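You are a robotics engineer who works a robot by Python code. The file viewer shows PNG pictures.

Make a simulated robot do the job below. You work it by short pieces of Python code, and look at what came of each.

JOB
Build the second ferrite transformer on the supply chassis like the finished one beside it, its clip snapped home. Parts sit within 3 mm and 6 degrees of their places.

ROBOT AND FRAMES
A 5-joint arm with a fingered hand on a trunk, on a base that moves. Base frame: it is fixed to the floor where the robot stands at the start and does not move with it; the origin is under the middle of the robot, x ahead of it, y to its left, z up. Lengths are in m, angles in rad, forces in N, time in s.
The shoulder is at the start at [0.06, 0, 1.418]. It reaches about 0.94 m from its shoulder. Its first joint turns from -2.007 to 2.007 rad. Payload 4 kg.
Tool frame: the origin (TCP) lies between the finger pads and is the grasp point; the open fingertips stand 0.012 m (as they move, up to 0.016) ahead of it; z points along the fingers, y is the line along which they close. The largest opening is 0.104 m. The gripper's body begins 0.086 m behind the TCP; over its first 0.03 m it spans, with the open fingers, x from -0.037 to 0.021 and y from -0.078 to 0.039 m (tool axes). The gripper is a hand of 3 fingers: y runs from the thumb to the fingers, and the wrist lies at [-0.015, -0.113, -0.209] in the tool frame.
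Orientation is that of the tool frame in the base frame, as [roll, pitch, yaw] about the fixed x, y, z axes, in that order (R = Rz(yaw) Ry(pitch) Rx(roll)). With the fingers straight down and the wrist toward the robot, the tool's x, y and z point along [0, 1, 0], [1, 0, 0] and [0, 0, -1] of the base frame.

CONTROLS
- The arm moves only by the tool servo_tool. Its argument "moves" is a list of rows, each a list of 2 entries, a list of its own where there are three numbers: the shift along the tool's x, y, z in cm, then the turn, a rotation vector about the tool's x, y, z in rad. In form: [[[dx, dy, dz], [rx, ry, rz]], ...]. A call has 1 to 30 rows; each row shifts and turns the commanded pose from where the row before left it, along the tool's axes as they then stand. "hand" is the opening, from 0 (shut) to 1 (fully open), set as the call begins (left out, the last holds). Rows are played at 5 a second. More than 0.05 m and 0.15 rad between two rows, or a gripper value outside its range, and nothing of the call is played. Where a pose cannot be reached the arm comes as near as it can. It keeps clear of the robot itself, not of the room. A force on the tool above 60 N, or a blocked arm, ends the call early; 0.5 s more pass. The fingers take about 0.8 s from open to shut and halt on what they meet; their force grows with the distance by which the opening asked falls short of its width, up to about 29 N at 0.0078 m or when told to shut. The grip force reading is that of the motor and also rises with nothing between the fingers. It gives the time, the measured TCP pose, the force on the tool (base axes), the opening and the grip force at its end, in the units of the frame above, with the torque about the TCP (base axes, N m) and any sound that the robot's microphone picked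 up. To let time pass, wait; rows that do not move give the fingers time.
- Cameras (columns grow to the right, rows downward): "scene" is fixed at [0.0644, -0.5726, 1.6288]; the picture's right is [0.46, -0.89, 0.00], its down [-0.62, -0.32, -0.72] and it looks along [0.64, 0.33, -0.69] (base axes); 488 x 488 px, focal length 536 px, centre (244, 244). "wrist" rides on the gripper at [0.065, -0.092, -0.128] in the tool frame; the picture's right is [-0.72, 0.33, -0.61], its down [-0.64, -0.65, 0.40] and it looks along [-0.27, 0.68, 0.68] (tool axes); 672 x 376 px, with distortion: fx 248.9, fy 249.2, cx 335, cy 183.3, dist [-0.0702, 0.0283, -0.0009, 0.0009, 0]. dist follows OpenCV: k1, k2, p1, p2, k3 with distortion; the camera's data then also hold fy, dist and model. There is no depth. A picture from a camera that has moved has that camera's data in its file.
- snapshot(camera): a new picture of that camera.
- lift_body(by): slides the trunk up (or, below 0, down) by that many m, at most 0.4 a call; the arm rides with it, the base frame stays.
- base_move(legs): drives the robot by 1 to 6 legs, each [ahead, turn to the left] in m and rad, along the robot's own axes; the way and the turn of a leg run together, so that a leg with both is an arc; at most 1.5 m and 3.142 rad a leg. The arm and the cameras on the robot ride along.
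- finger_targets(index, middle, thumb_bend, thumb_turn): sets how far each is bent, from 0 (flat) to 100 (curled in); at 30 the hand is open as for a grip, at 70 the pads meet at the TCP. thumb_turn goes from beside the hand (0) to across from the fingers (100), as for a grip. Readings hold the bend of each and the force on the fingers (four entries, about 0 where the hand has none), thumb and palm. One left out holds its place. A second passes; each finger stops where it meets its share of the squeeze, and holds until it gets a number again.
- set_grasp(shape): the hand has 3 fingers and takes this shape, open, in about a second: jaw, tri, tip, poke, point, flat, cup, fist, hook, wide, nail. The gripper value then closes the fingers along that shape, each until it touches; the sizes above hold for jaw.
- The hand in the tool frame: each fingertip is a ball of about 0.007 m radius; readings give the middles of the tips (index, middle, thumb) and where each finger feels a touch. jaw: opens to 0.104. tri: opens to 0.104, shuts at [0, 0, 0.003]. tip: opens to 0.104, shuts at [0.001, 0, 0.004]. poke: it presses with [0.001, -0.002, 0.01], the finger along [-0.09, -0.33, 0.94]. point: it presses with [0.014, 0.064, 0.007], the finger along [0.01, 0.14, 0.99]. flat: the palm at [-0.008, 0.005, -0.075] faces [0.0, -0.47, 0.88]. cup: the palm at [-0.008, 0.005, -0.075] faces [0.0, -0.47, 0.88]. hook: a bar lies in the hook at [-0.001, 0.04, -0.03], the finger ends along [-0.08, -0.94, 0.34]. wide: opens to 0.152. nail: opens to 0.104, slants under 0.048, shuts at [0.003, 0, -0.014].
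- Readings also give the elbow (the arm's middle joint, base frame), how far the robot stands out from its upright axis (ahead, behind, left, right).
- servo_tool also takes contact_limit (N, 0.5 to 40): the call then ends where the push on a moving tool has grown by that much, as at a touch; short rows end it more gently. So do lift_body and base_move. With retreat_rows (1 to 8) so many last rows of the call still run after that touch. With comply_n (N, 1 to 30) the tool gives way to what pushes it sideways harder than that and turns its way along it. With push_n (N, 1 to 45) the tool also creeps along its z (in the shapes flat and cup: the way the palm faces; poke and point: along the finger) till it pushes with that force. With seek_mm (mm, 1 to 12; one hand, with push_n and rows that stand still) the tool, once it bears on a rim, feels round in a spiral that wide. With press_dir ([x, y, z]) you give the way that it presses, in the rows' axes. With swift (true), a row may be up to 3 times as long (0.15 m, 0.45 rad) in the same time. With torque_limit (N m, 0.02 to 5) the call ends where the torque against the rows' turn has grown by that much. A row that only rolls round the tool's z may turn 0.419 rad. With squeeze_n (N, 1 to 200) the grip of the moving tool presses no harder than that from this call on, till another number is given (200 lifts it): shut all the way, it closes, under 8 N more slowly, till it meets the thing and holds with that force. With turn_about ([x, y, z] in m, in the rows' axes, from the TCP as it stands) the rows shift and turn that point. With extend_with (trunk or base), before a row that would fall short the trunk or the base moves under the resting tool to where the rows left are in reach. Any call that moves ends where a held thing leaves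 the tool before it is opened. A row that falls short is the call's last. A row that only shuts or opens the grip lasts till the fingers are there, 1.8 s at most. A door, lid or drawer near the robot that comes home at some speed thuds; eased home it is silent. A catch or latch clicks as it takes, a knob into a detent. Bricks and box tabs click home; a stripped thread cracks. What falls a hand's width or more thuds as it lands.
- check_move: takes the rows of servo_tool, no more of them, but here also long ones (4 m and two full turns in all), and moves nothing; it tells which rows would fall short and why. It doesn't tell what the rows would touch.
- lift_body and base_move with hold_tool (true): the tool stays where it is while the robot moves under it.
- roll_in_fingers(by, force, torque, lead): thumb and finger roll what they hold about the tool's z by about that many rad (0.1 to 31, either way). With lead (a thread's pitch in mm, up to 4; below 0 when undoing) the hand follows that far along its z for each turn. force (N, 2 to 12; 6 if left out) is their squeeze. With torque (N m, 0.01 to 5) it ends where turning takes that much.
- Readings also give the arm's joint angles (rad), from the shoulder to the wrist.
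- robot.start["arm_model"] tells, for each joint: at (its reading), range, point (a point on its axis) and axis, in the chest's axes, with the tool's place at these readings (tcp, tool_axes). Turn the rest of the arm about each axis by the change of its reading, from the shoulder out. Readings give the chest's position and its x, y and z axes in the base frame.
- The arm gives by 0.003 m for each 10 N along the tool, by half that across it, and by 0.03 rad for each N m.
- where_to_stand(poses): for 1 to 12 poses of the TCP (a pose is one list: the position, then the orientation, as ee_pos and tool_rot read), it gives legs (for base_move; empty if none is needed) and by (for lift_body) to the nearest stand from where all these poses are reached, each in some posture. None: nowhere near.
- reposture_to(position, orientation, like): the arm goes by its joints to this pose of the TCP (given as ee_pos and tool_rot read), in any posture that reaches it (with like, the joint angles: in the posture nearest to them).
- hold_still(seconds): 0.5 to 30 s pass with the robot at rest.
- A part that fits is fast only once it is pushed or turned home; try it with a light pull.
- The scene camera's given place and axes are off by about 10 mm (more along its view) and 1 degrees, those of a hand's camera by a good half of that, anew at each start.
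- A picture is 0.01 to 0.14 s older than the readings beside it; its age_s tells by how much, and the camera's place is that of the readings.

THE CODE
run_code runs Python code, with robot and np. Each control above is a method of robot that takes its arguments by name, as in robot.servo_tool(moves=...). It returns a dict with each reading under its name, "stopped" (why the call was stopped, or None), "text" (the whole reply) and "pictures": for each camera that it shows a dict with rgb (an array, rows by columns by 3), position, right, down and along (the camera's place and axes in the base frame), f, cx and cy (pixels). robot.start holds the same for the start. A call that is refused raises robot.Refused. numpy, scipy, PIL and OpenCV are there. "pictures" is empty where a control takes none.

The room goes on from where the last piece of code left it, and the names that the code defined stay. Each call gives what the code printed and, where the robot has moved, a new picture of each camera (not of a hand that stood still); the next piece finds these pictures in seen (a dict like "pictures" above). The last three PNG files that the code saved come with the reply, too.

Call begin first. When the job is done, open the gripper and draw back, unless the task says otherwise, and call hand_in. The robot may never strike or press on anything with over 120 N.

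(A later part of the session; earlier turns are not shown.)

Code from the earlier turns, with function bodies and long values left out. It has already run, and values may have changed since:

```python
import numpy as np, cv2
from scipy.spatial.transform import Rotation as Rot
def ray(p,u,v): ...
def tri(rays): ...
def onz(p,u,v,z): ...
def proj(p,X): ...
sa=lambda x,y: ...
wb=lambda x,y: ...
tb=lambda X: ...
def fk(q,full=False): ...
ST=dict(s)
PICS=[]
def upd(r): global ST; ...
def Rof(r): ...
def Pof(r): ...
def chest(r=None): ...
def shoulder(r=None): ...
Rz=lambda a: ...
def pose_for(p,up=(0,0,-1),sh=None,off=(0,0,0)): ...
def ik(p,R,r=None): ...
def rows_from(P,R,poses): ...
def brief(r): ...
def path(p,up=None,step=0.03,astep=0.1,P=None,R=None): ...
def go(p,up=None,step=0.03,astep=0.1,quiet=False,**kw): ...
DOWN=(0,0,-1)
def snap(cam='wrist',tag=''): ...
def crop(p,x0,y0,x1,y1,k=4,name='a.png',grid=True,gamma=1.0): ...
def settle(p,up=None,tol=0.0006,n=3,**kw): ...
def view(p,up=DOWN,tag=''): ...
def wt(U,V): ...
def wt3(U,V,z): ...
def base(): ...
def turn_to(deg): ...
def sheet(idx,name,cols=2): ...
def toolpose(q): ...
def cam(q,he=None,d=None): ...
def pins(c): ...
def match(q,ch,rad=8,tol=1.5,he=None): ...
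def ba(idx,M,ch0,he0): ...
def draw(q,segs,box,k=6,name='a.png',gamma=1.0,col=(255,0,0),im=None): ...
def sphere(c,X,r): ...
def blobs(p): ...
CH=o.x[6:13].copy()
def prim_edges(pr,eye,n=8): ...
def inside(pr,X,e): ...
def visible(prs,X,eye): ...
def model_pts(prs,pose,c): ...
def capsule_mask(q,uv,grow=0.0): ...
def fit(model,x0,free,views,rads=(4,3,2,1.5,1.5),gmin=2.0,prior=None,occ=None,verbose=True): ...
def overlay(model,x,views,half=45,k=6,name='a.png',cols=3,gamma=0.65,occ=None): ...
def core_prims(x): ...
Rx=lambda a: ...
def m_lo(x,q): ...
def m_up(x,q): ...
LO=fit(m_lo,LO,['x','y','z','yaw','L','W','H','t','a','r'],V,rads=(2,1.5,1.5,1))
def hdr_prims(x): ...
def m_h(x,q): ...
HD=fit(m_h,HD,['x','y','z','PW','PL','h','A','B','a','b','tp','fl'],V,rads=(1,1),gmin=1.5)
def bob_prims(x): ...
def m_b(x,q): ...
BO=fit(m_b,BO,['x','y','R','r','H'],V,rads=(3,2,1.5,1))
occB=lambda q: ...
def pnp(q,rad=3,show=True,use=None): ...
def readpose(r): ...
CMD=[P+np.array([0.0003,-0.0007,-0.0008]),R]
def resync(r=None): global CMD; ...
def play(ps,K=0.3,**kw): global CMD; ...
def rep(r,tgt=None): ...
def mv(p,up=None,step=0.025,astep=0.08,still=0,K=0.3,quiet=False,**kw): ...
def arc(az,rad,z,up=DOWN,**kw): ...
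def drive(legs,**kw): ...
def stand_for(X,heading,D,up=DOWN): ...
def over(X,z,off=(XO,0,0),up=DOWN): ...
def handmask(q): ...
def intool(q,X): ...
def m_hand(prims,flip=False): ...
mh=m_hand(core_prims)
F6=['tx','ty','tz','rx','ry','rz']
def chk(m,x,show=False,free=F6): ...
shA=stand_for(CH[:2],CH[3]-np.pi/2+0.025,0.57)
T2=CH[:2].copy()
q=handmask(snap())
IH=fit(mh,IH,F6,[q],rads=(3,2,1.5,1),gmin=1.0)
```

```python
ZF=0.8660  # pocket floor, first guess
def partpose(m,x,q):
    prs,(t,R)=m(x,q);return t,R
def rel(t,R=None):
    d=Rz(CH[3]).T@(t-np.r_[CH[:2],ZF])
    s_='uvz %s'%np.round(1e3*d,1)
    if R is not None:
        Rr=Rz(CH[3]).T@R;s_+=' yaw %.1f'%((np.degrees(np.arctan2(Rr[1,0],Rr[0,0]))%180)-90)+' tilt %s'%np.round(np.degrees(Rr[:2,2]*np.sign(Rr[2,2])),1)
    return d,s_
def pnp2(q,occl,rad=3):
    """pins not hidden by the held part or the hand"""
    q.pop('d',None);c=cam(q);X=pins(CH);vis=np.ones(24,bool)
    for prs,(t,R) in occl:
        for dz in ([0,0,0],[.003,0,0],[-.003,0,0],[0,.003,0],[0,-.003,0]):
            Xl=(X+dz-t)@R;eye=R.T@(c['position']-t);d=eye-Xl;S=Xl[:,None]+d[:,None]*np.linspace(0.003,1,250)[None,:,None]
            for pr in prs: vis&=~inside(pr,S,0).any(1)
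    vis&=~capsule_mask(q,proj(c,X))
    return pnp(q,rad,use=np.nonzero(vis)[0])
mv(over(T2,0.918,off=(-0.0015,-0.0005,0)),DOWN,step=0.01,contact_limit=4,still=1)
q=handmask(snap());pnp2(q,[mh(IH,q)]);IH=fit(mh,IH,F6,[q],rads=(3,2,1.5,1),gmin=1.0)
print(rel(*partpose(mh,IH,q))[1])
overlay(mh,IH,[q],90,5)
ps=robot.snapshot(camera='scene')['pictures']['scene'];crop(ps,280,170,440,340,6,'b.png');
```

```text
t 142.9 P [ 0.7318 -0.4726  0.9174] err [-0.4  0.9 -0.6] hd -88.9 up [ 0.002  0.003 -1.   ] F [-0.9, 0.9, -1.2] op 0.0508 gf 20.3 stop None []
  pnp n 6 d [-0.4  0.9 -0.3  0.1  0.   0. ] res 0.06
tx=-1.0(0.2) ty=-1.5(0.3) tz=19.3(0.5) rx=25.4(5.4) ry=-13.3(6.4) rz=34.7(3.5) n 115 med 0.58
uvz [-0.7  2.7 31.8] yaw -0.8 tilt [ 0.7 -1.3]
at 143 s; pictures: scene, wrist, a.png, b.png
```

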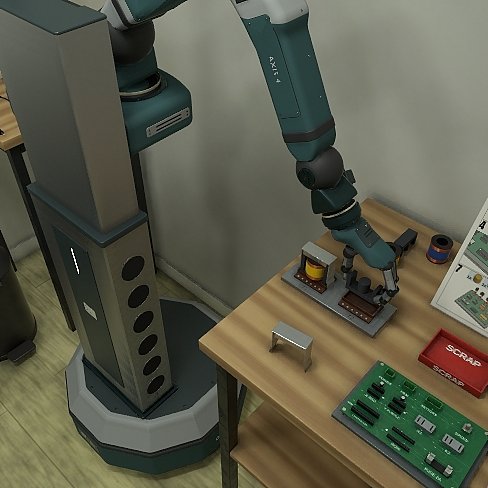

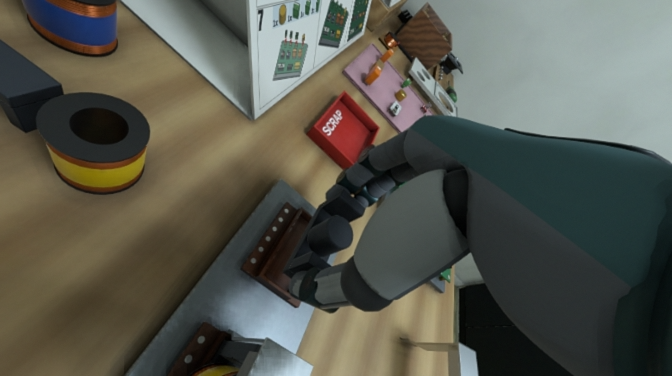

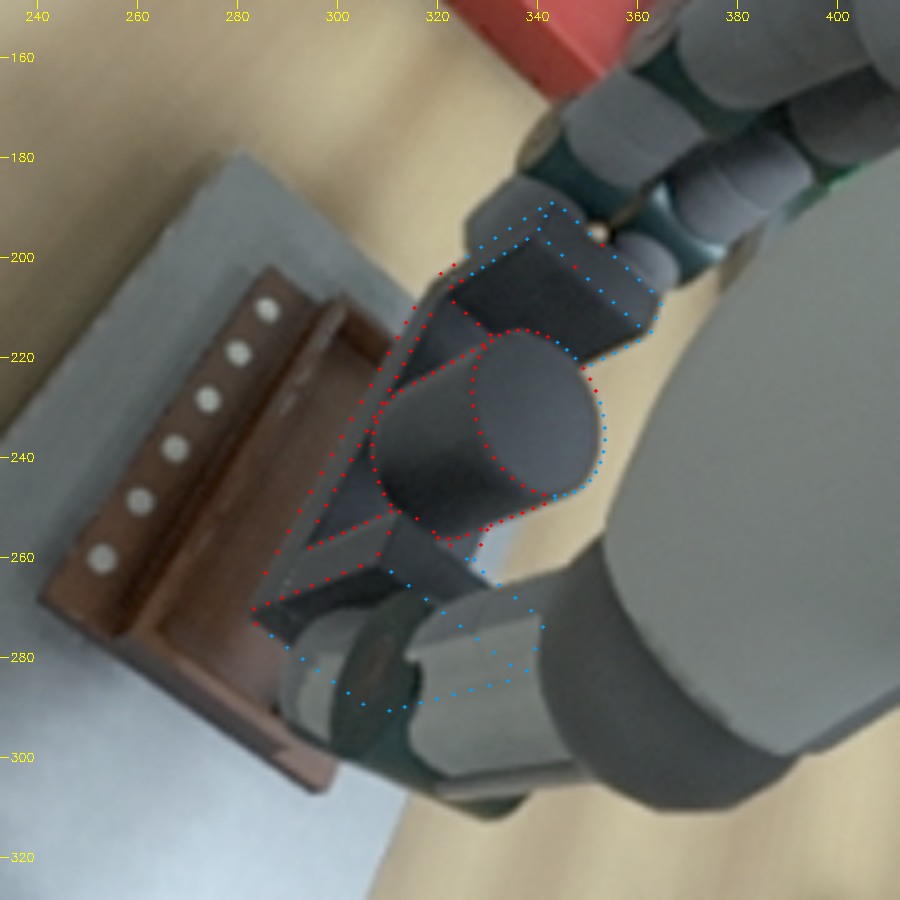

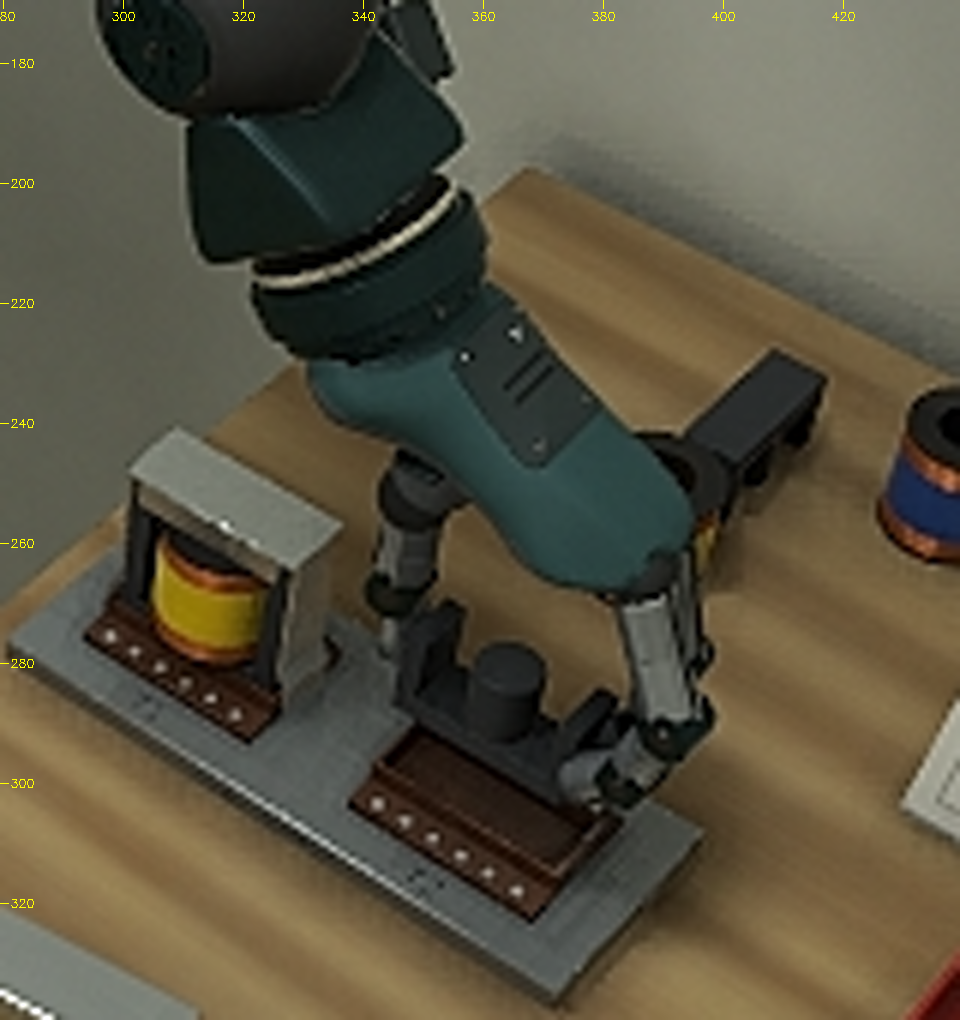

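```python
PR=dict(tz=(0.0205,0.0002),rx=(0.009,0.004),ry=(-0.02,0.006))
def look(m,x,prior,show=False,free=F6,occ=None):
    q=handmask(snap());pnp2(q,[m(x,q)]);x=fit(m,x,free,[q],rads=(3,2,1.5,1),gmin=1.0,prior=prior,occ=occ)
    d,s_=rel(*partpose(m,x,q));print('   ',s_)
    if show: overlay(m,x,[q],70,6)
    return x,d
def shift(du,dv,dz,**kw):
    kw.setdefault('K',0.0);return mv(CMD[0]+Rz(CH[3])@np.array([du,dv,dz]),UPV,**kw)
UPV=DOWN
IH,d=look(mh,IH,PR)
shift(-d[0],-d[1],0.012-d[2],step=0.006,contact_limit=4,still=1)
IH,d=look(mh,IH,PR,True)
```

```text
pnp n 6 d [-0.4  0.9 -0.3  0.1  0.   0.1] res 0.06
tx=-1.5(0.1) ty=-0.6(0.2) tz=20.4(0.2) rx=12.6(5.3) ry=-22.2(5.5) rz=30.6(3.3) n 115 med 0.59
    uvz [-1.2  1.9 30.7] yaw -0.6 tilt [ 1.2 -0.5]
t 144.2 P [ 0.7327 -0.4753  0.8995] err [-0.   0.   0.4] hd -88.8 up [ 0.004  0.004 -1.   ] F [0.7, 0.2, -2.3] op 0.0508 gf 20.6 stop None []
  pnp n 6 d [-0.6  0.9 -0.3 -0.1  0.1 -0.6] res 0.09
tx=-1.4(0.1) ty=-0.7(0.2) tz=20.4(0.2) rx=16.0(6.6) ry=-16.5(5.0) rz=27.0(3.5) n 119 med 0.6
    uvz [ 0.5 -0.7 12.7] yaw -0.4 tilt [ 0.7 -0.7]
at 144 s; pictures: scene, wrist, a.png
```

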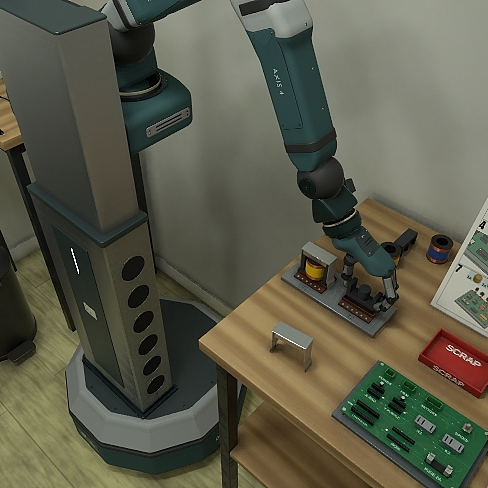

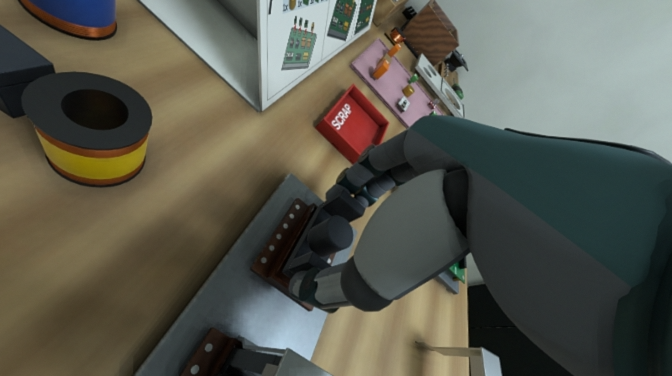

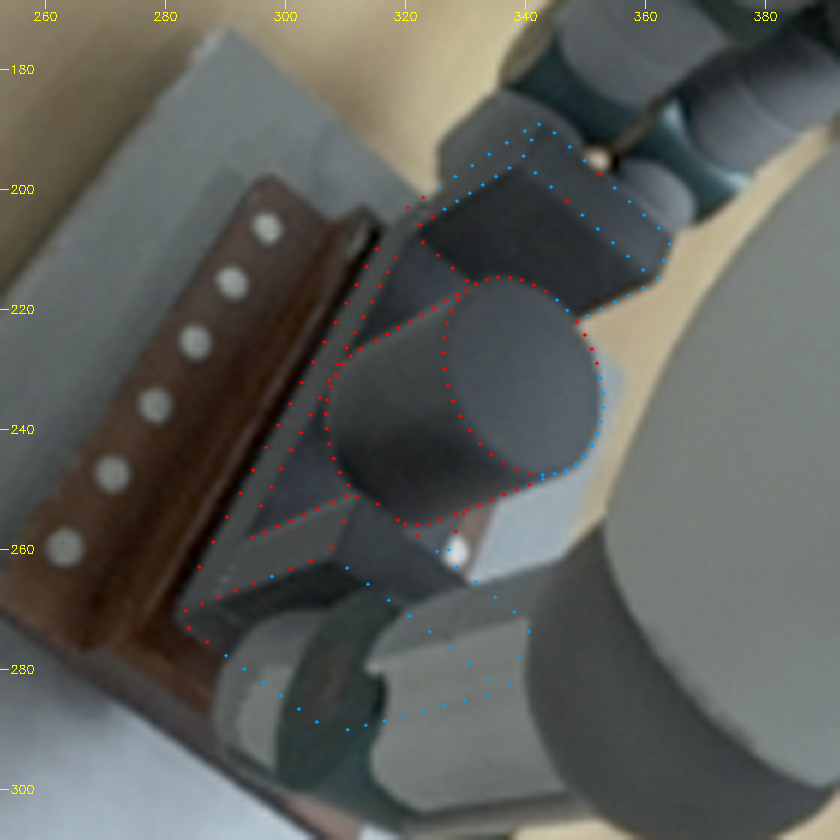

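```python
r=shift(-0.0003,0.0004,-0.004,step=0.002,contact_limit=3,still=2)
IH,d=look(mh,IH,PR)
for i in range(5):
    if r['stopped']: break
    r=shift(0,0,-0.0025,step=0.00125,contact_limit=3,still=2)
    IH,d=look(mh,IH,PR)
    if r.get('mean force',r['force'])[2]>1.0: break
print(r['text'])
overlay(mh,IH,[PICS[-1]],70,6)
```

```text
t 145.6 P [ 0.7317 -0.474   0.8951] err [-0.9  0.9 -0. ] hd -88.8 up [ 0.002  0.004 -1.   ] F [-0.01, 0.16, -1.0] op 0.0508 gf 20.3 stop None []
  pnp n 6 d [-0.3  0.5 -0.1 -0.1  0.  -0.3] res 0.06
tx=-1.4(0.1) ty=-0.6(0.2) tz=20.5(0.2) rx=12.4(5.6) ry=-19.7(4.5) rz=23.3(2.9) n 120 med 0.53
    uvz [-0.4 -0.4  8.6] yaw -0.2 tilt [ 1.  -0.5]
t 146.6 P [ 0.7314 -0.475   0.8929] err [-1.1 -0.2  0.2] hd -88.8 up [ 0.002  0.004 -1.   ] F [0.33, 0.08, -1.13] op 0.0505 gf 20.0 stop None []
  pnp n 6 d [-0.7  0.4 -0.3 -0.1  0.1 -0.4] res 0.11
tx=-1.6(0.1) ty=-0.5(0.2) tz=20.5(0.2) rx=10.9(4.3) ry=-24.4(6.4) rz=12.4(3.1) n 118 med 0.36
    uvz [-0.6 -0.9  6.1] yaw 0.5 tilt [ 1.3 -0.4]
t 147.8 P [ 0.7322 -0.4741  0.8905] err [-0.3  0.8  0.3] hd -88.8 up [ 0.003  0.005 -1.   ] F [0.36, -0.27, -1.42] op 0.0505 gf 20.3 stop None []
  pnp n 6 d [-0.6  0.6 -0.5  0.1  0.   0. ] res 0.07
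tx=-1.4(0.1) ty=-0.6(0.2) tz=20.5(0.2) rx=13.8(6.0) ry=-21.8(5.0) rz=14.4(3.4) n 110 med 0.41
    uvz [-0.4 -0.4  3.5] yaw 0.4 tilt [ 1.1 -0.5]
t 148.8 P [ 0.7316 -0.4746  0.8883] err [-0.9  0.3  0.7] hd -88.8 up [ 0.002  0.004 -1.   ] F [-0.15, 0.2, -1.28] op 0.0505 gf 19.8 stop None []
  pnp n 7 d [-0.3  0.9 -0.3  0.3 -0.1  0. ] res 0.07
tx=-1.1(0.1) ty=-0.6(0.2) tz=20.5(0.2) rx=11.4(4.5) ry=-18.2(5.4) rz=20.8(4.0) n 114 med 0.57
    uvz [-0.1 -0.5  1.7] yaw -0.0 tilt [ 0.9 -0.4]
t 149.8 P [ 0.7317 -0.4748  0.8865] err [-0.8  0.1  1.4] hd -88.8 up [ 0.002  0.004 -1.   ] F [-0.28, -0.13, -0.24] op 0.0505 gf 19.3 stop None []
  pnp n 7 d [-0.8  0.8 -0.3 -0.2 -0.1 -0.6] res 0.07
tx=-1.4(0.2) ty=-0.4(0.2) tz=20.6(0.2) rx=9.6(3.5) ry=-21.9(5.6) rz=20.5(3.9) n 114 med 0.59
    uvz [-0.4 -1.1 -0.4] yaw -0.0 tilt [ 1.1 -0.3]
t 150.9 P [ 0.7317 -0.475   0.8865] err [-0.8 -0.1  3.9] hd -88.8 up [ 0.002  0.004 -1.   ] F [-0.3, 0.0, 0.7] op 0.0505 gf 20.0 stop stopped in row 3: the force on the tool changed by as much as was asked; the commanded pose now lies on the row's line, as far along as the tool got []
  pnp n 6 d [-0.7  1.  -0.2 -0.1  0.1 -0.5] res 0.07
tx=-1.4(0.2) ty=-0.4(0.2) tz=20.5(0.2) rx=9.7(3.5) ry=-22.5(6.0) rz=20.4(4.1) n 114 med 0.63
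    uvz [-0.3 -1.  -0.3] yaw -0.0 tilt [ 1.1 -0.3]
time: 150.9
ee_pos: [0.7329, -0.475, 0.887]
tool_rot: [3.137, -0.002, -0.23]
force: [-0.3, 0.0, 0.7]
moment: [0.0, -0.01, -0.03]
opening: 0.0505
grasp_force: 20.0
shape: jaw
bend: [51.0, 51.0, 50.0, 100.0]
finger forces: [12.4, 7.0, 0.0, 0.1, 19.6, 0.0]
fingertips: [[0.0059, 0.0315, 0.0044], [-0.0115, 0.0317, 0.0039], [0.0002, -0.0355, 0.0022]]
touch: [[0.0063, 0.0286, 0.003], [-0.0103, 0.0284, 0.0037], [-0.0001, -0.0311, 0.0029]]
joint angles: [1.545, 0.881, 0.0, 1.854, 0.0, -0.243, 0.003]
elbow: [0.7837, -0.1921, 1.4072]
joints allow a turn about the tool's z of: [0.0, 0.0]
trunk travel left (down, up): [-0.732, 0.258]
robot x, y, heading: [0.7887, 0.1056, -0.257]
stands out: [0.286, 0.286, 0.326, 0.64]
chest position: [0.7887, 0.1029, 1.2189]
chest axes: [[0.9678, -0.2518, 0.0], [0.2518, 0.9678, 0.0001], [-0.0001, 0.0, 1.0]]
stopped in row 3: the force on the tool changed by as much as was asked; the commanded pose now lies on the row's line, as far along as the tool got
at 151 s; pictures: scene, wrist, a.png
```

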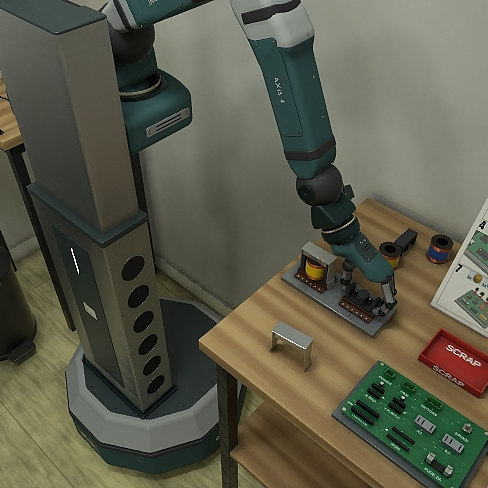

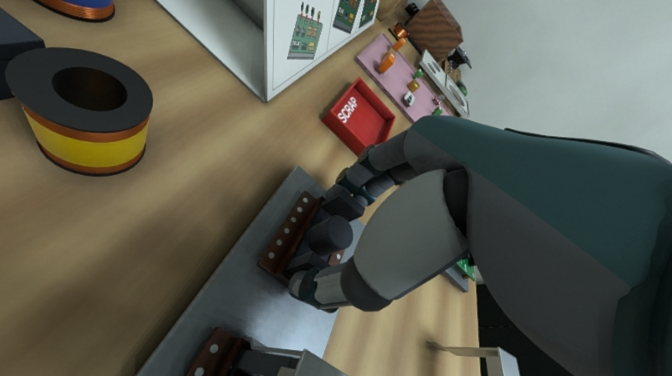

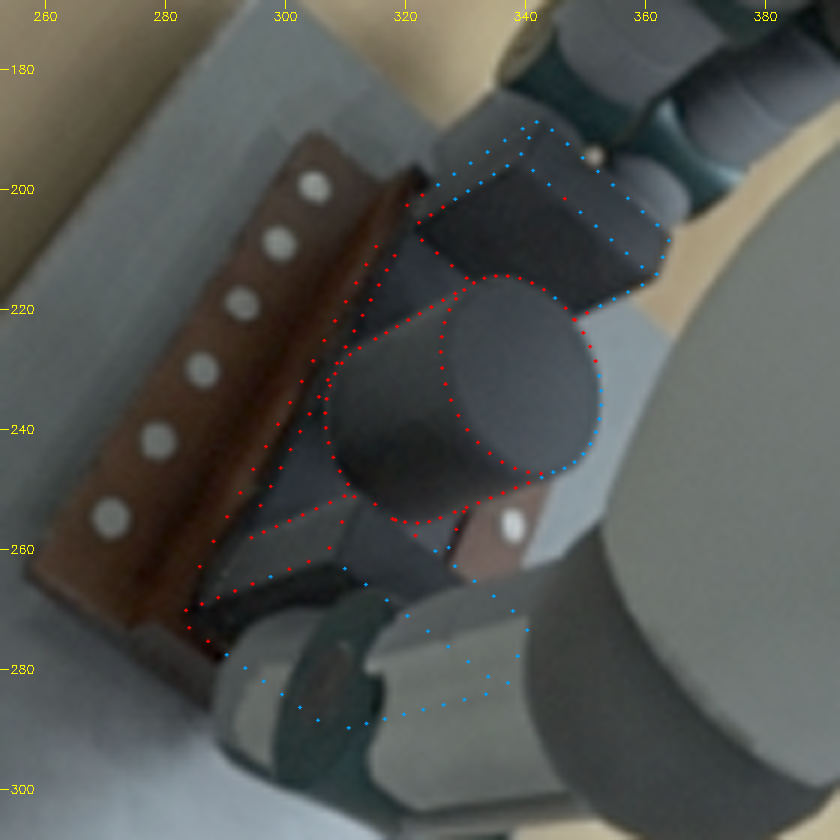

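```python
r=shift(0,0,0,still=4,hand=0.68)
r=shift(0,0,0.05,step=0.008,contact_limit=4,still=1)
def m_ch(prims,flip=False):
    def m(x,q):
        R=Rz(CH[3])@Rot.from_rotvec([x.get('ru',0),x.get('rv',0),0]).as_matrix()@Rz(np.pi/2+x['yw']);t=np.r_[CH[:2],ZF]+Rz(CH[3])@[x['u'],x['v'],x['w']]
        if flip: t=t+R@[0,0,x['H']];R=R@Rx(np.pi)
        return prims(x),(t,R)
    return m
mlo=m_ch(core_prims);occH=lambda q:[m_h(dict(HD,a=0.0115,b=0.0305,A=0.0145,B=0.0335,z=ZF,h=0.007,x=CH[0],y=CH[1]),q)]
LC=dict(LO,u=0,v=0,w=0,yw=0,ru=0,rv=0)
qa=handmask(snap());pnp2(qa,[mlo(LC,qa)])
shift(0,0.03,0.05,still=1)
qb=handmask(snap());pnp2(qb,[mlo(LC,qb)])
LC=fit(mlo,LC,['u','v','w','yw'],[qa,qb],rads=(2,1.5,1),gmin=1.0,occ=occH)
overlay(mlo,LC,[qa,qb],60,6)
```

```text
t 151.9 P [ 0.7317 -0.475   0.8864] err [-0.1 -0.  -0.1] hd -88.8 up [ 0.002  0.004 -1.   ] F [-0.16, -0.36, 0.36] op 0.0728 gf 0.0 stop None []
t 154.3 P [ 0.7306 -0.476   0.936 ] err [-1.1 -1.  -0.5] hd -88.9 up [ 0.002  0.004 -1.   ] F [0.5, 0.4, 0.0] op 0.0721 gf 0.1 stop None []
  pnp n 7 d [ 0.   1.2 -0.3  0.2  0.2  0.5] res 0.08
t 155.6 P [ 0.7399 -0.4474  0.9845] err [ 0.7 -1.5 -2. ] hd -88.6 up [ 0.002  0.    -1.   ] F [-0.3, 0.2, 0.0] op 0.0721 gf 0.2 stop None []
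  pnp n 10 d [-0.   1.   0.6  0.3  0.   0.1] res 0.08
u=-0.2(0.1) v=-1.2(0.2) w=-0.6(0.3) yw=2.9(2.4) n 305 med 0.64
at 156 s; pictures: scene, wrist, a.png
```

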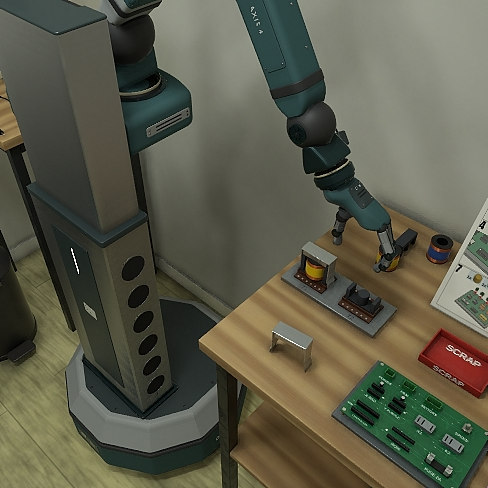

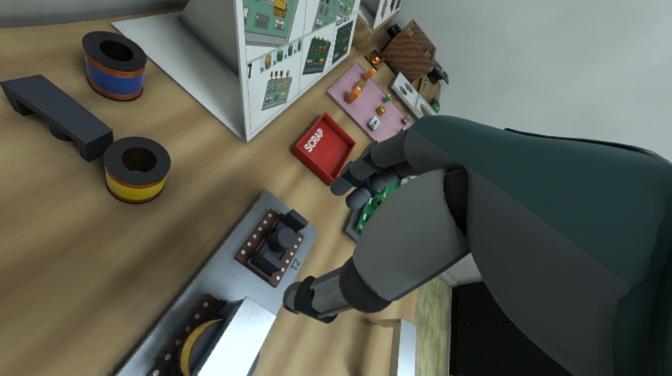

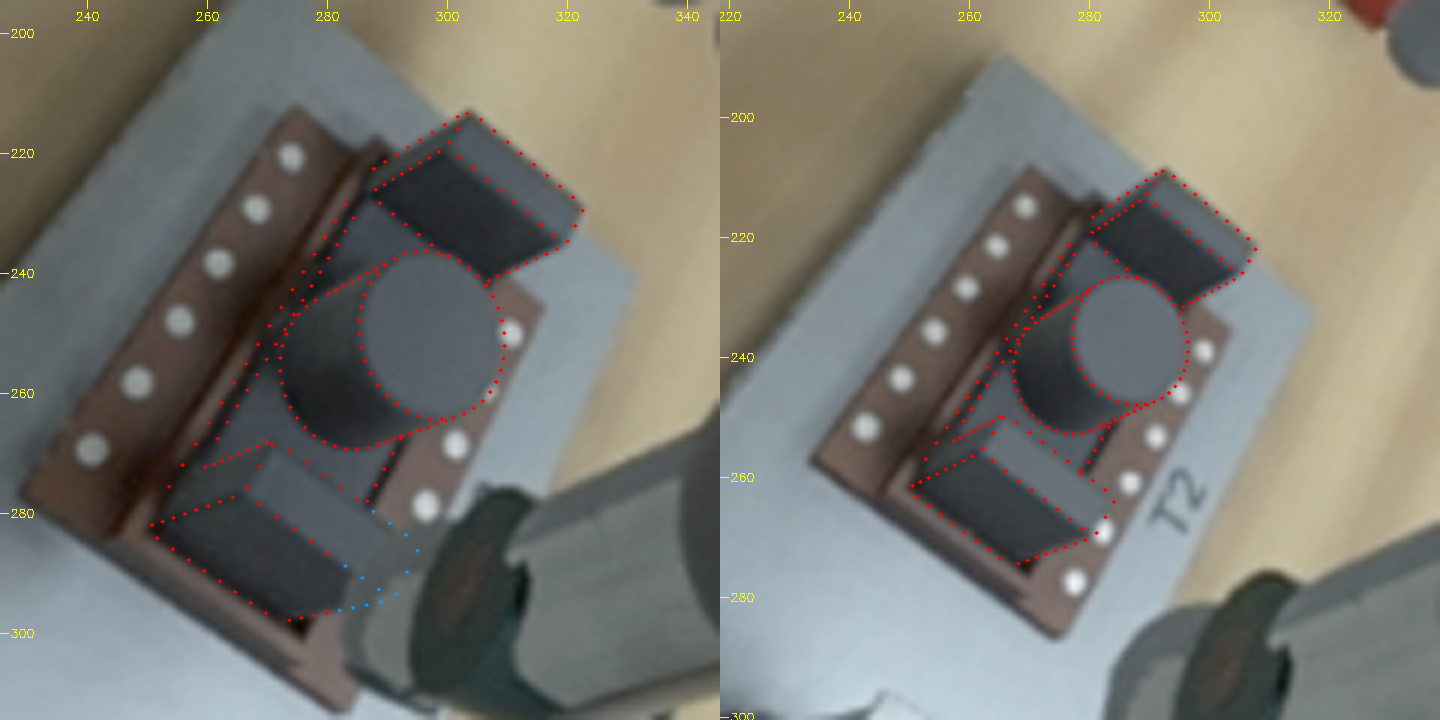

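```python
def ch3(u,v,w): return np.r_[CH[:2],ZF]+Rz(CH[3])@np.array([u,v,w])
BIAS=np.array([-0.0003,0.0008,-0.0002])  # pins say the tool is here against the readings, at this stand
mv(over(ch3(0,-0.0006,0)-BIAS,0.93,off=(-0.0015,0,0)),DOWN,step=0.012)
mv(over(ch3(0,-0.0006,0)-BIAS,0.8875,off=(-0.0015,0,0)),DOWN,step=0.006,contact_limit=3,still=1)
IH,d=look(mh,dict(IH,ty=0.0006,tz=0.0215,rx=0,ry=0),dict(rx=(0,0.003),ry=(0,0.003)))
r=shift(0,0,0,still=5,hand=0,squeeze_n=10)
def lookc(m,x,free,prior=None,occ=None,show=False):
    q=handmask(snap());pnp2(q,[m(x,q)]);x=fit(m,x,free,[q],rads=(2,1.5,1),gmin=1.0,occ=occ,prior=prior)
    if show: overlay(m,x,[q],60,7)
    return x
LC=lookc(mlo,dict(LC,w=-0.0004),['u','v','yw'],occ=occH,show=True)
```

```text
t 157.2 P [ 0.7326 -0.4753  0.9273] err [ 0.1 -0.9 -2.7] hd -88.6 up [ 0.002  0.    -1.   ] F [-0.4, 0.0, 0.8] op 0.0721 gf 0.0 stop None []
t 159.3 P [ 0.7318 -0.4737  0.888 ] err [-0.6  0.6  0.5] hd -88.6 up [-0.  0. -1.] F [0.7, -0.8, 0.1] op 0.0721 gf 0.0 stop None []
  pnp n 7 d [-0.6  0.7 -0.5 -0.1  0.1 -0.2] res 0.07
tx=-1.1(0.2) ty=1.5(0.3) tz=22.0(0.4) rx=1.0(2.7) ry=-0.6(2.9) rz=31.9(2.9) n 130 med 0.47
    uvz [-0.1 -1.3 -0.9] yaw -0.5 tilt [ 0.  -0.1]
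t 161.4 P [ 0.732  -0.4742  0.8882] err [-0.2 -0.   0.6] hd -88.7 up [ 0.002  0.002 -1.   ] F [-0.8, -0.87, -0.06] op 0.0541 gf 9.9 stop None []
  pnp n 7 d [-0.4  0.7 -0.3 -0.   0.   0.3] res 0.07
u=0.3(0.1) v=-0.1(0.1) yw=-5.3(2.9) n 100 med 0.7
at 161 s; pictures: scene, wrist, a.png
```

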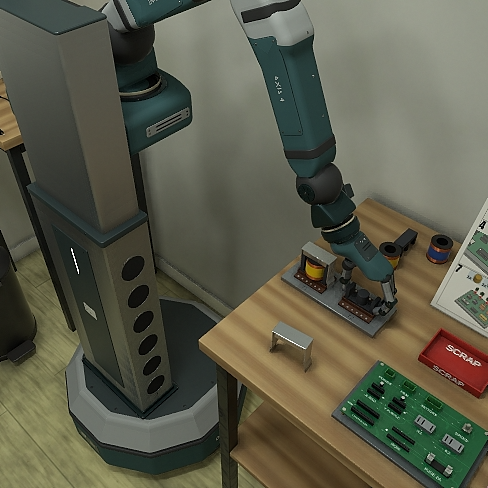

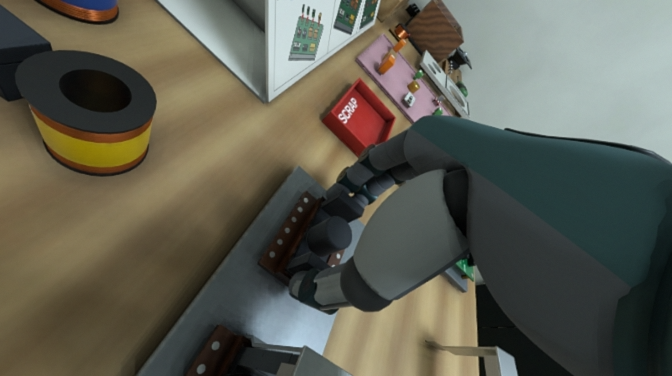

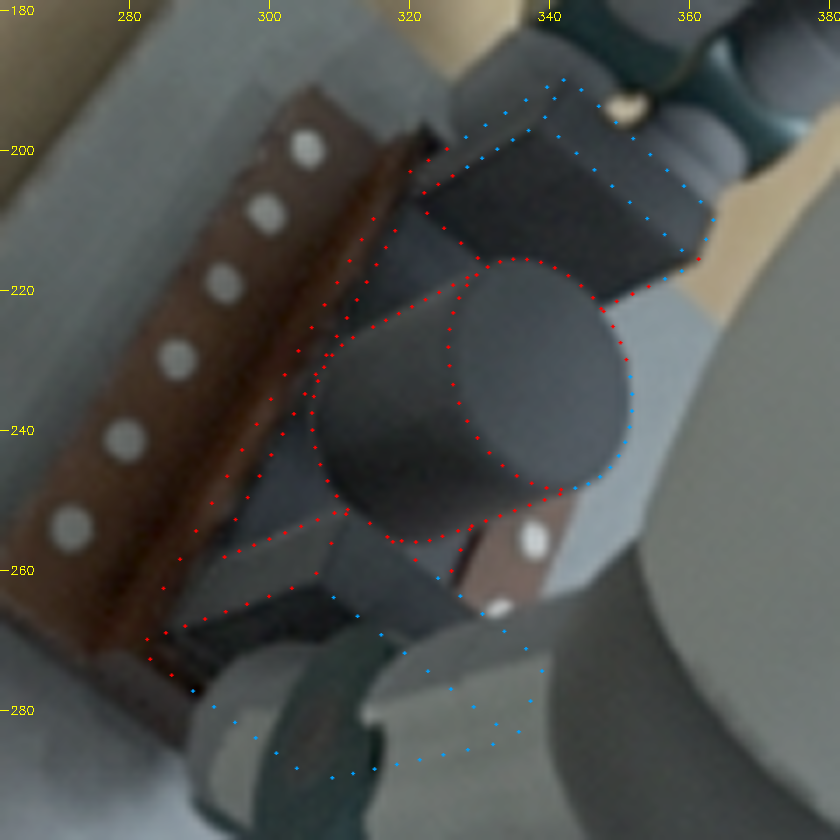

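```python
r=shift(0,0,0,still=4,hand=0.68)
r=shift(0,0,0.05,step=0.008,contact_limit=4,still=1)
qa=handmask(snap());pnp2(qa,[mlo(LC,qa)])
shift(0,0.02,0.03,still=1)
qb=handmask(snap());pnp2(qb,[mlo(LC,qb)])
LC=fit(mlo,LC,['u','v','w','yw'],[qa,qb],rads=(2,1.5,1),gmin=1.0,occ=occH)
def bob_prims(x):
    return [('C',x['Rw'],0,x['H']),('C',x['R'],0,0.0015),('C',x['R'],x['H']-0.0015,x['H']),('r',x['R'],0),('r',x['R'],x['H']),('r',x['r'],x['H']),('c2',)]+[('r',x['Rw']+0.0001,x['z1']),('r',x['Rw']+0.0001,x['z2'])]
BO.update(Rw=0.0203,z1=0.008,z2=0.036)
bo=[BO['x'],BO['y']]
mv(over(bo,0.96)-BIAS,DOWN,hand=0.62)
qc=handmask(snap())
mv(over(bo,0.925)-BIAS,DOWN,step=0.01,still=1)
qd=handmask(snap())
for q in(qc,qd): q['d']=np.r_[BIAS,0,0,0]
V=[PICS[i] for i in (1,10,13,15,9,16)]+[qa,qb,qc,qd]
BO=fit(m_b,BO,['x','y','R','r','H','Rw','z1','z2'],V,rads=(3,2,1.5,1))
overlay(m_b,BO,[qa,qb,qc,qd],75,4,cols=2);print(ST['fingertips'])
```

```text
t 163.2 P [ 0.7333 -0.4733  0.8879] err [1.  0.9 0.3] hd -88.6 up [ 0.002  0.    -1.   ] F [0.02, 0.05, -0.16] op 0.0705 gf 0.2 stop None []
t 165.7 P [ 0.7321 -0.4746  0.9372] err [-0.2 -0.5 -0.4] hd -88.7 up [ 0.002  0.001 -1.   ] F [-0.2, 0.3, 0.8] op 0.0705 gf 0.1 stop None []
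  pnp n 7 d [ 0.2  2.1 -0.1  0.2  0.   0.6] res 0.08
t 166.4 P [ 0.7377 -0.456   0.9668] err [ 0.4 -1.2 -0.8] hd -88.6 up [ 0.002  0.003 -1.   ] F [0.1, 0.8, 0.0] op 0.0705 gf 0.0 stop None []
  pnp n 10 d [-0.2  0.5  1.2  0.1  0.2  0. ] res 0.08
u=0.0(0.1) v=-0.1(0.1) w=-0.4(0.3) yw=5.1(2.2) n 298 med 0.72
t 168.1 P [ 0.8713 -0.4808  0.9609] err [-1.   0.9  0.7] hd -74.7 up [ 0.002 -0.002 -1.   ] F [0.1, 0.1, -0.1] op 0.0643 gf 0.1 stop None []
t 169.3 P [ 0.8727 -0.4828  0.925 ] err [ 0.4 -1.1 -0.2] hd -74.6 up [ 0.002 -0.003 -1.   ] F [0.4, -0.8, 0.0] op 0.0643 gf 0.1 stop None []
x=870.2(0.0) y=-481.0(0.0) R=21.5(0.0) r=11.3(0.0) H=43.5(0.1) Rw=20.8(0.0) z1=10.0(0.1) z2=33.9(0.1) n 1303 med 0.61
[[0.0058, 0.0391, 0.0042], [-0.0111, 0.0397, 0.0043], [0.0007, -0.0398, 0.0026]]
at 169 s; pictures: scene, wrist, a.png
```

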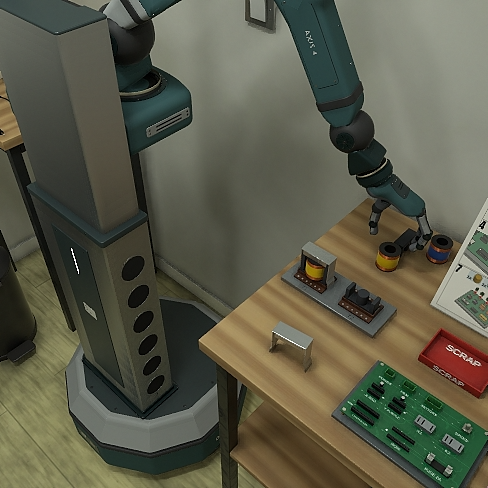

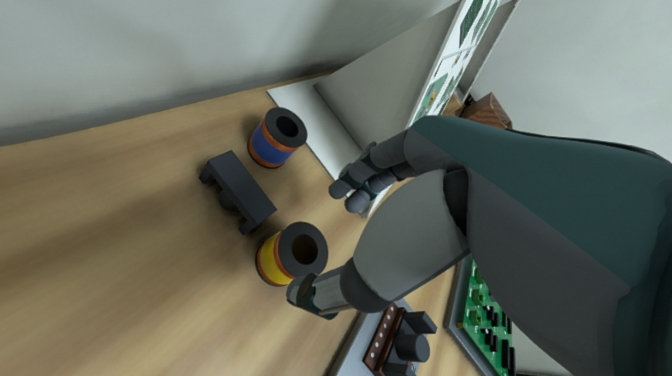

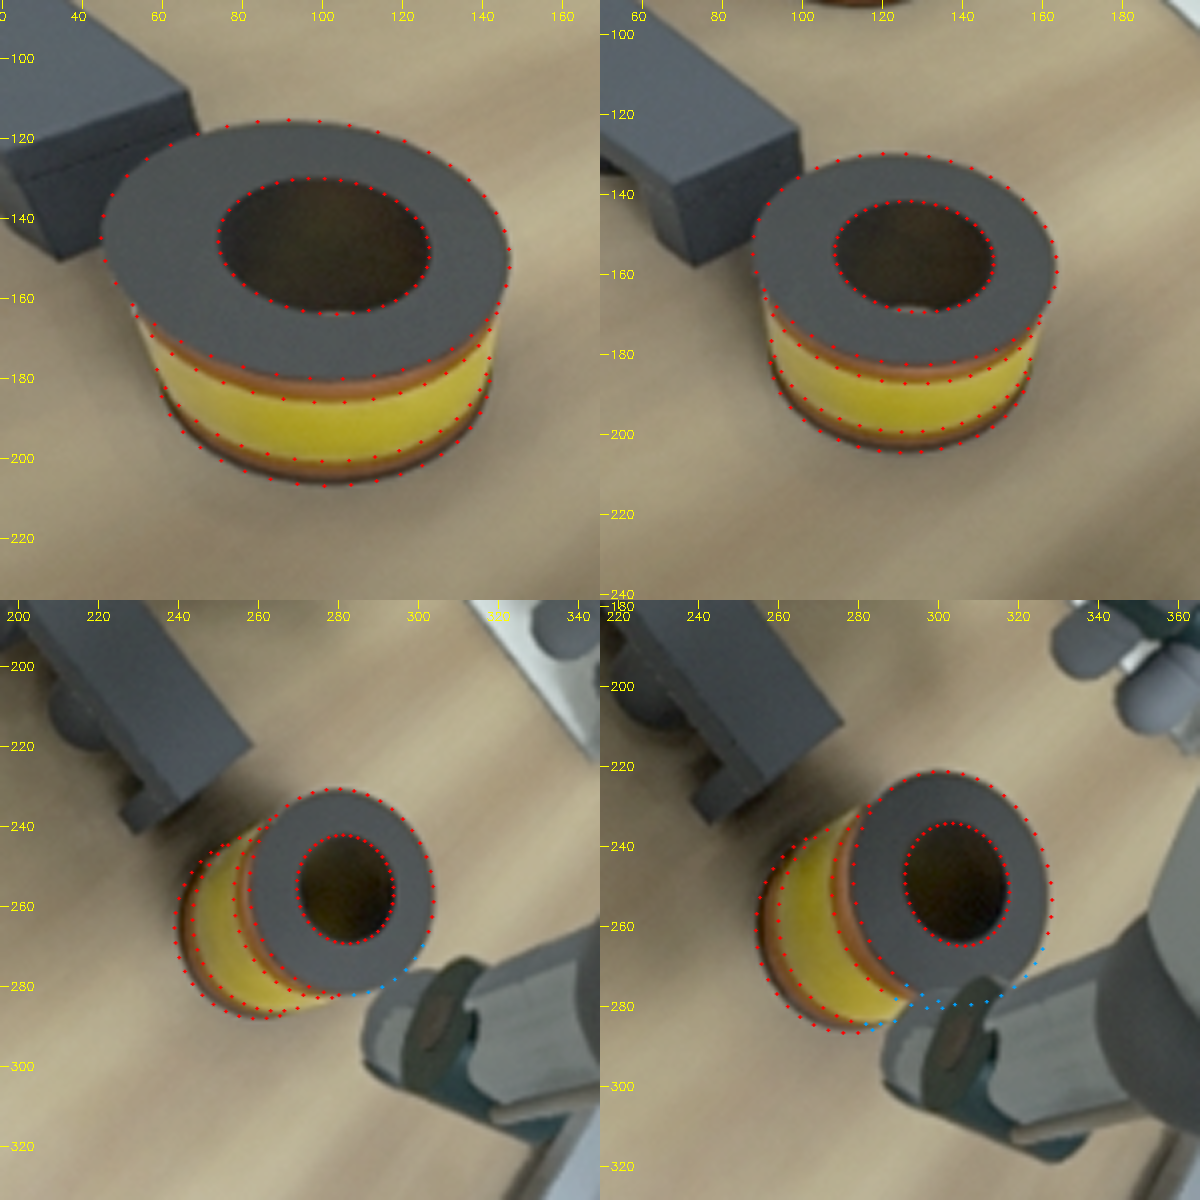

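```python
bo=[BO['x'],BO['y']]
mv(over(bo,0.8863,off=(-0.0019,-0.0008,0))-BIAS,DOWN,step=0.006,contact_limit=3,still=1)
mb=m_hand(bob_prims);F5=['tx','ty','tz','rx','ry']
IB=dict(BO,tx=-0.002,ty=0,tz=0.038,rx=0,ry=0,rz=0)
IB=chk(mb,IB,free=F5)
r=mv(CMD[0],DOWN,still=5,hand=0.0,squeeze_n=18);print(r['finger forces'],r['touch'],r['fingertips'])
IB=chk(mb,IB,free=F5);q1=PICS[-1]
for i in range(3):
    r=mv(CMD[0]+[0,0,0.002],DOWN,still=2,K=0.1);IB=chk(mb,IB,free=F5)
overlay(mb,IB,[q1,PICS[-1]],60,7)
```

```text
t 171.2 P [ 0.8723 -0.484   0.8868] err [-0.1 -1.4  0.3] hd -74.6 up [ 0.002 -0.003 -1.   ] F [0.6, -0.5, 0.4] op 0.0643 gf 0.1 stop None []
tx=-2.4(0.2) ty=-2.1(0.2) tz=37.4(0.4) rx=-7.3(3.8) ry=-11.1(4.2) n 84 med 0.51
t 173.8 P [ 0.8724 -0.4837  0.8858] err [ 0.1 -0.6 -0.8] hd -74.6 up [ 0.002 -0.002 -1.   ] F [0.38, 0.64, -0.01] op 0.0345 gf 12.8 stop None []
[6.3, 4.7, 0.1, 0.1, 11.2, 0.1] [[0.0036, 0.0179, 0.0047], [-0.0093, 0.0181, 0.0031], [-0.0004, -0.0231, 0.0024]] [[0.0055, 0.0224, 0.004], [-0.0119, 0.0218, 0.0043], [0.0002, -0.0275, 0.0036]]
tx=-2.5(0.2) ty=-1.8(0.3) tz=36.7(0.7) rx=-12.1(6.2) ry=-13.5(4.2) n 60 med 0.32
t 174.5 P [ 0.8725 -0.484   0.8873] err [ 0.1 -0.8 -1.1] hd -74.6 up [ 0.002 -0.002 -1.   ] F [0.08, 0.06, -1.74] op 0.0345 gf 12.4 stop None []
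tx=-2.5(0.2) ty=-1.7(0.3) tz=37.0(0.8) rx=-12.9(6.3) ry=-11.4(4.3) n 58 med 0.29
t 175.3 P [ 0.8711 -0.4834  0.8892] err [-1.3 -0.1 -1. ] hd -74.6 up [ 0.002 -0.003 -1.   ] F [0.15, 0.27, -1.77] op 0.0345 gf 12.7 stop None []
tx=-2.5(0.2) ty=-1.7(0.3) tz=37.0(0.7) rx=-13.4(5.8) ry=-11.2(4.4) n 57 med 0.27
t 176.4 P [ 0.8726 -0.4848  0.8919] err [ 0.3 -1.4 -0.2] hd -74.6 up [ 0.002 -0.002 -1.   ] F [0.26, 0.18, -1.62] op 0.0345 gf 18.1 stop None []
tx=-2.3(0.2) ty=-1.8(0.4) tz=36.9(0.9) rx=-9.9(6.3) ry=4.4(4.9) n 62 med 0.41
at 176 s; pictures: scene, wrist, a.png
```

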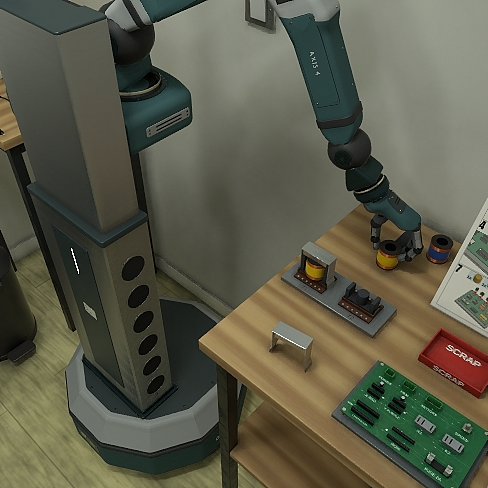

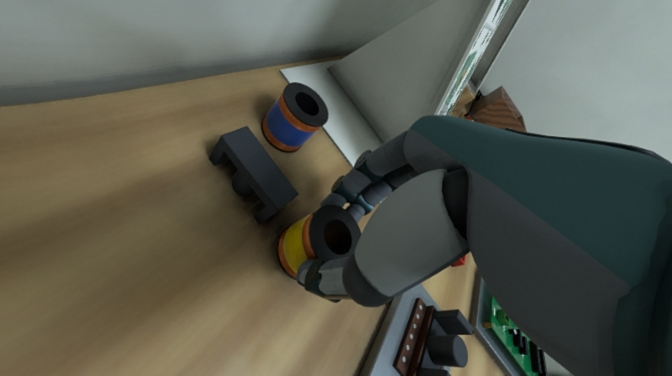

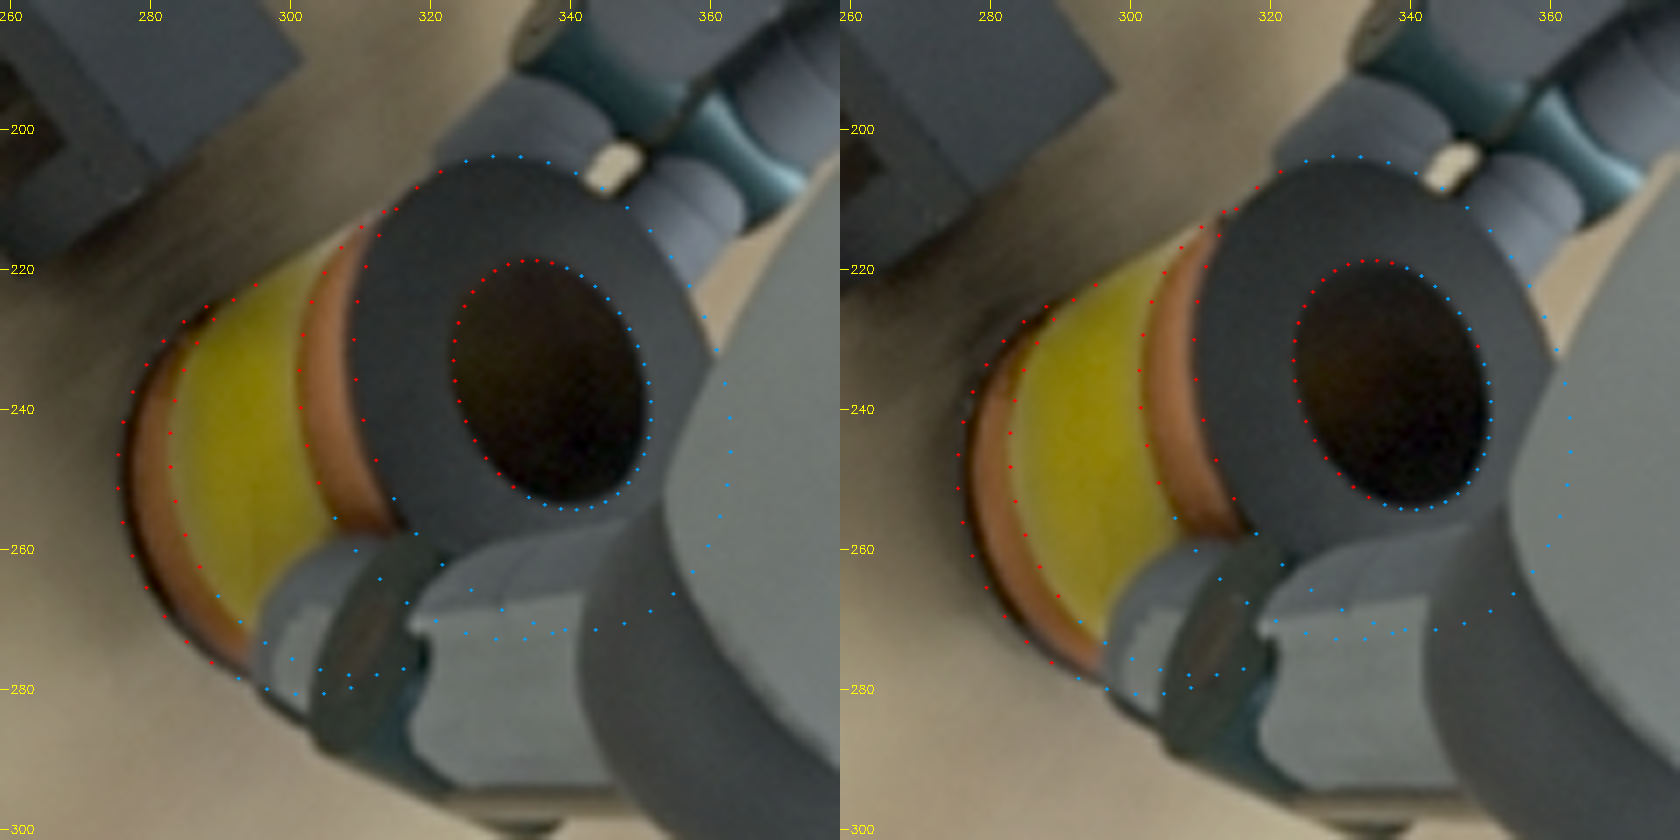

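```python
def handmask(q):
    c=cam(q);m=np.zeros((376,672),np.uint8);tips=np.array(q['st']['fingertips'])
    uv=proj(c,tips@c['R'].T+c['P'])
    if q.get('fing',False):
        for j,(end,w) in enumerate((((400,150),10),((410,175),10))): cv2.line(m,tuple(map(int,uv[j].round())),end,1,2*w)
    cv2.line(m,tuple(map(int,uv[2].round())),(365,277),1,42)
    cv2.fillPoly(m,[np.array([(338,262),(351,250),(357,230),(380,198),(405,175),(430,110),(672,110),(672,376),(500,376),(460,260),(375,308),(345,300)])],1)
    q['mask']=m.astype(bool);return q
def bob_prims(x):
    return [('C',x['Rw'],0,x['H']),('C',x['R'],0,0.0015),('C',x['R'],x['H']-0.0015,x['H']),('r',x['R'],0),('r',x['R'],x['H']-0.0015),('r',x['R'],x['H']),('r',x['r'],x['H'])]+[('r',x['Rw']+0.0001,x['z1']),('r',x['Rw']+0.0001,x['z2'])]
mb=m_hand(bob_prims)
mv(CMD[0]+[0,0,0.062],DOWN,step=0.008)
PB=dict(tz=(0.0374,0.0003))
IB=chk(mb,IB,free=F5)
mv(over(ch3(0,0,0)-BIAS,0.953,off=(IB['tx'],IB['ty'],0)),DOWN,step=0.012)
mv(over(ch3(0,0,0)-BIAS,ZF+0.038+0.0374,off=(IB['tx'],IB['ty'],0)),DOWN,step=0.005,contact_limit=3,still=1)
IB,d=look(mb,IB,PB,True,F5)
ps=robot.snapshot(camera='scene')['pictures']['scene'];crop(ps,300,220,420,340,8,'b.png');
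```

```text
t 178.4 P [ 0.8723 -0.4834  0.9538] err [-0.1  0.1 -0.3] hd -74.6 up [ 0.002 -0.001 -1.   ] F [-0.1, 0.0, -2.1] op 0.033 gf 18.5 stop None []
tx=-1.8(0.1) ty=-1.3(0.2) tz=37.9(0.2) rx=-7.5(3.5) ry=14.1(2.9) n 102 med 0.36
t 181.2 P [ 0.7321 -0.4755  0.9526] err [-0.5 -0.4 -0.4] hd -88.4 up [-0.001  0.003 -1.   ] F [0.6, 0.1, -1.6] op 0.033 gf 18.2 stop None []
t 182.1 P [ 0.7328 -0.4752  0.9416] err [ 0.2 -0.1  0.2] hd -88.3 up [-0.001  0.001 -1.   ] F [0.0, 0.4, -1.0] op 0.033 gf 18.6 stop None []
  pnp n 7 d [-0.1  1.  -0.1  0.2  0.   0.3] res 0.07
tx=-1.4(0.2) ty=-1.5(0.3) tz=37.7(0.2) rx=-5.4(4.7) ry=20.9(4.4) n 93 med 0.3
    uvz [ 0.9  0.4 37.8] yaw 1.7 tilt [-1.1  0.3]
at 182 s; pictures: scene, wrist, a.png, b.png
```

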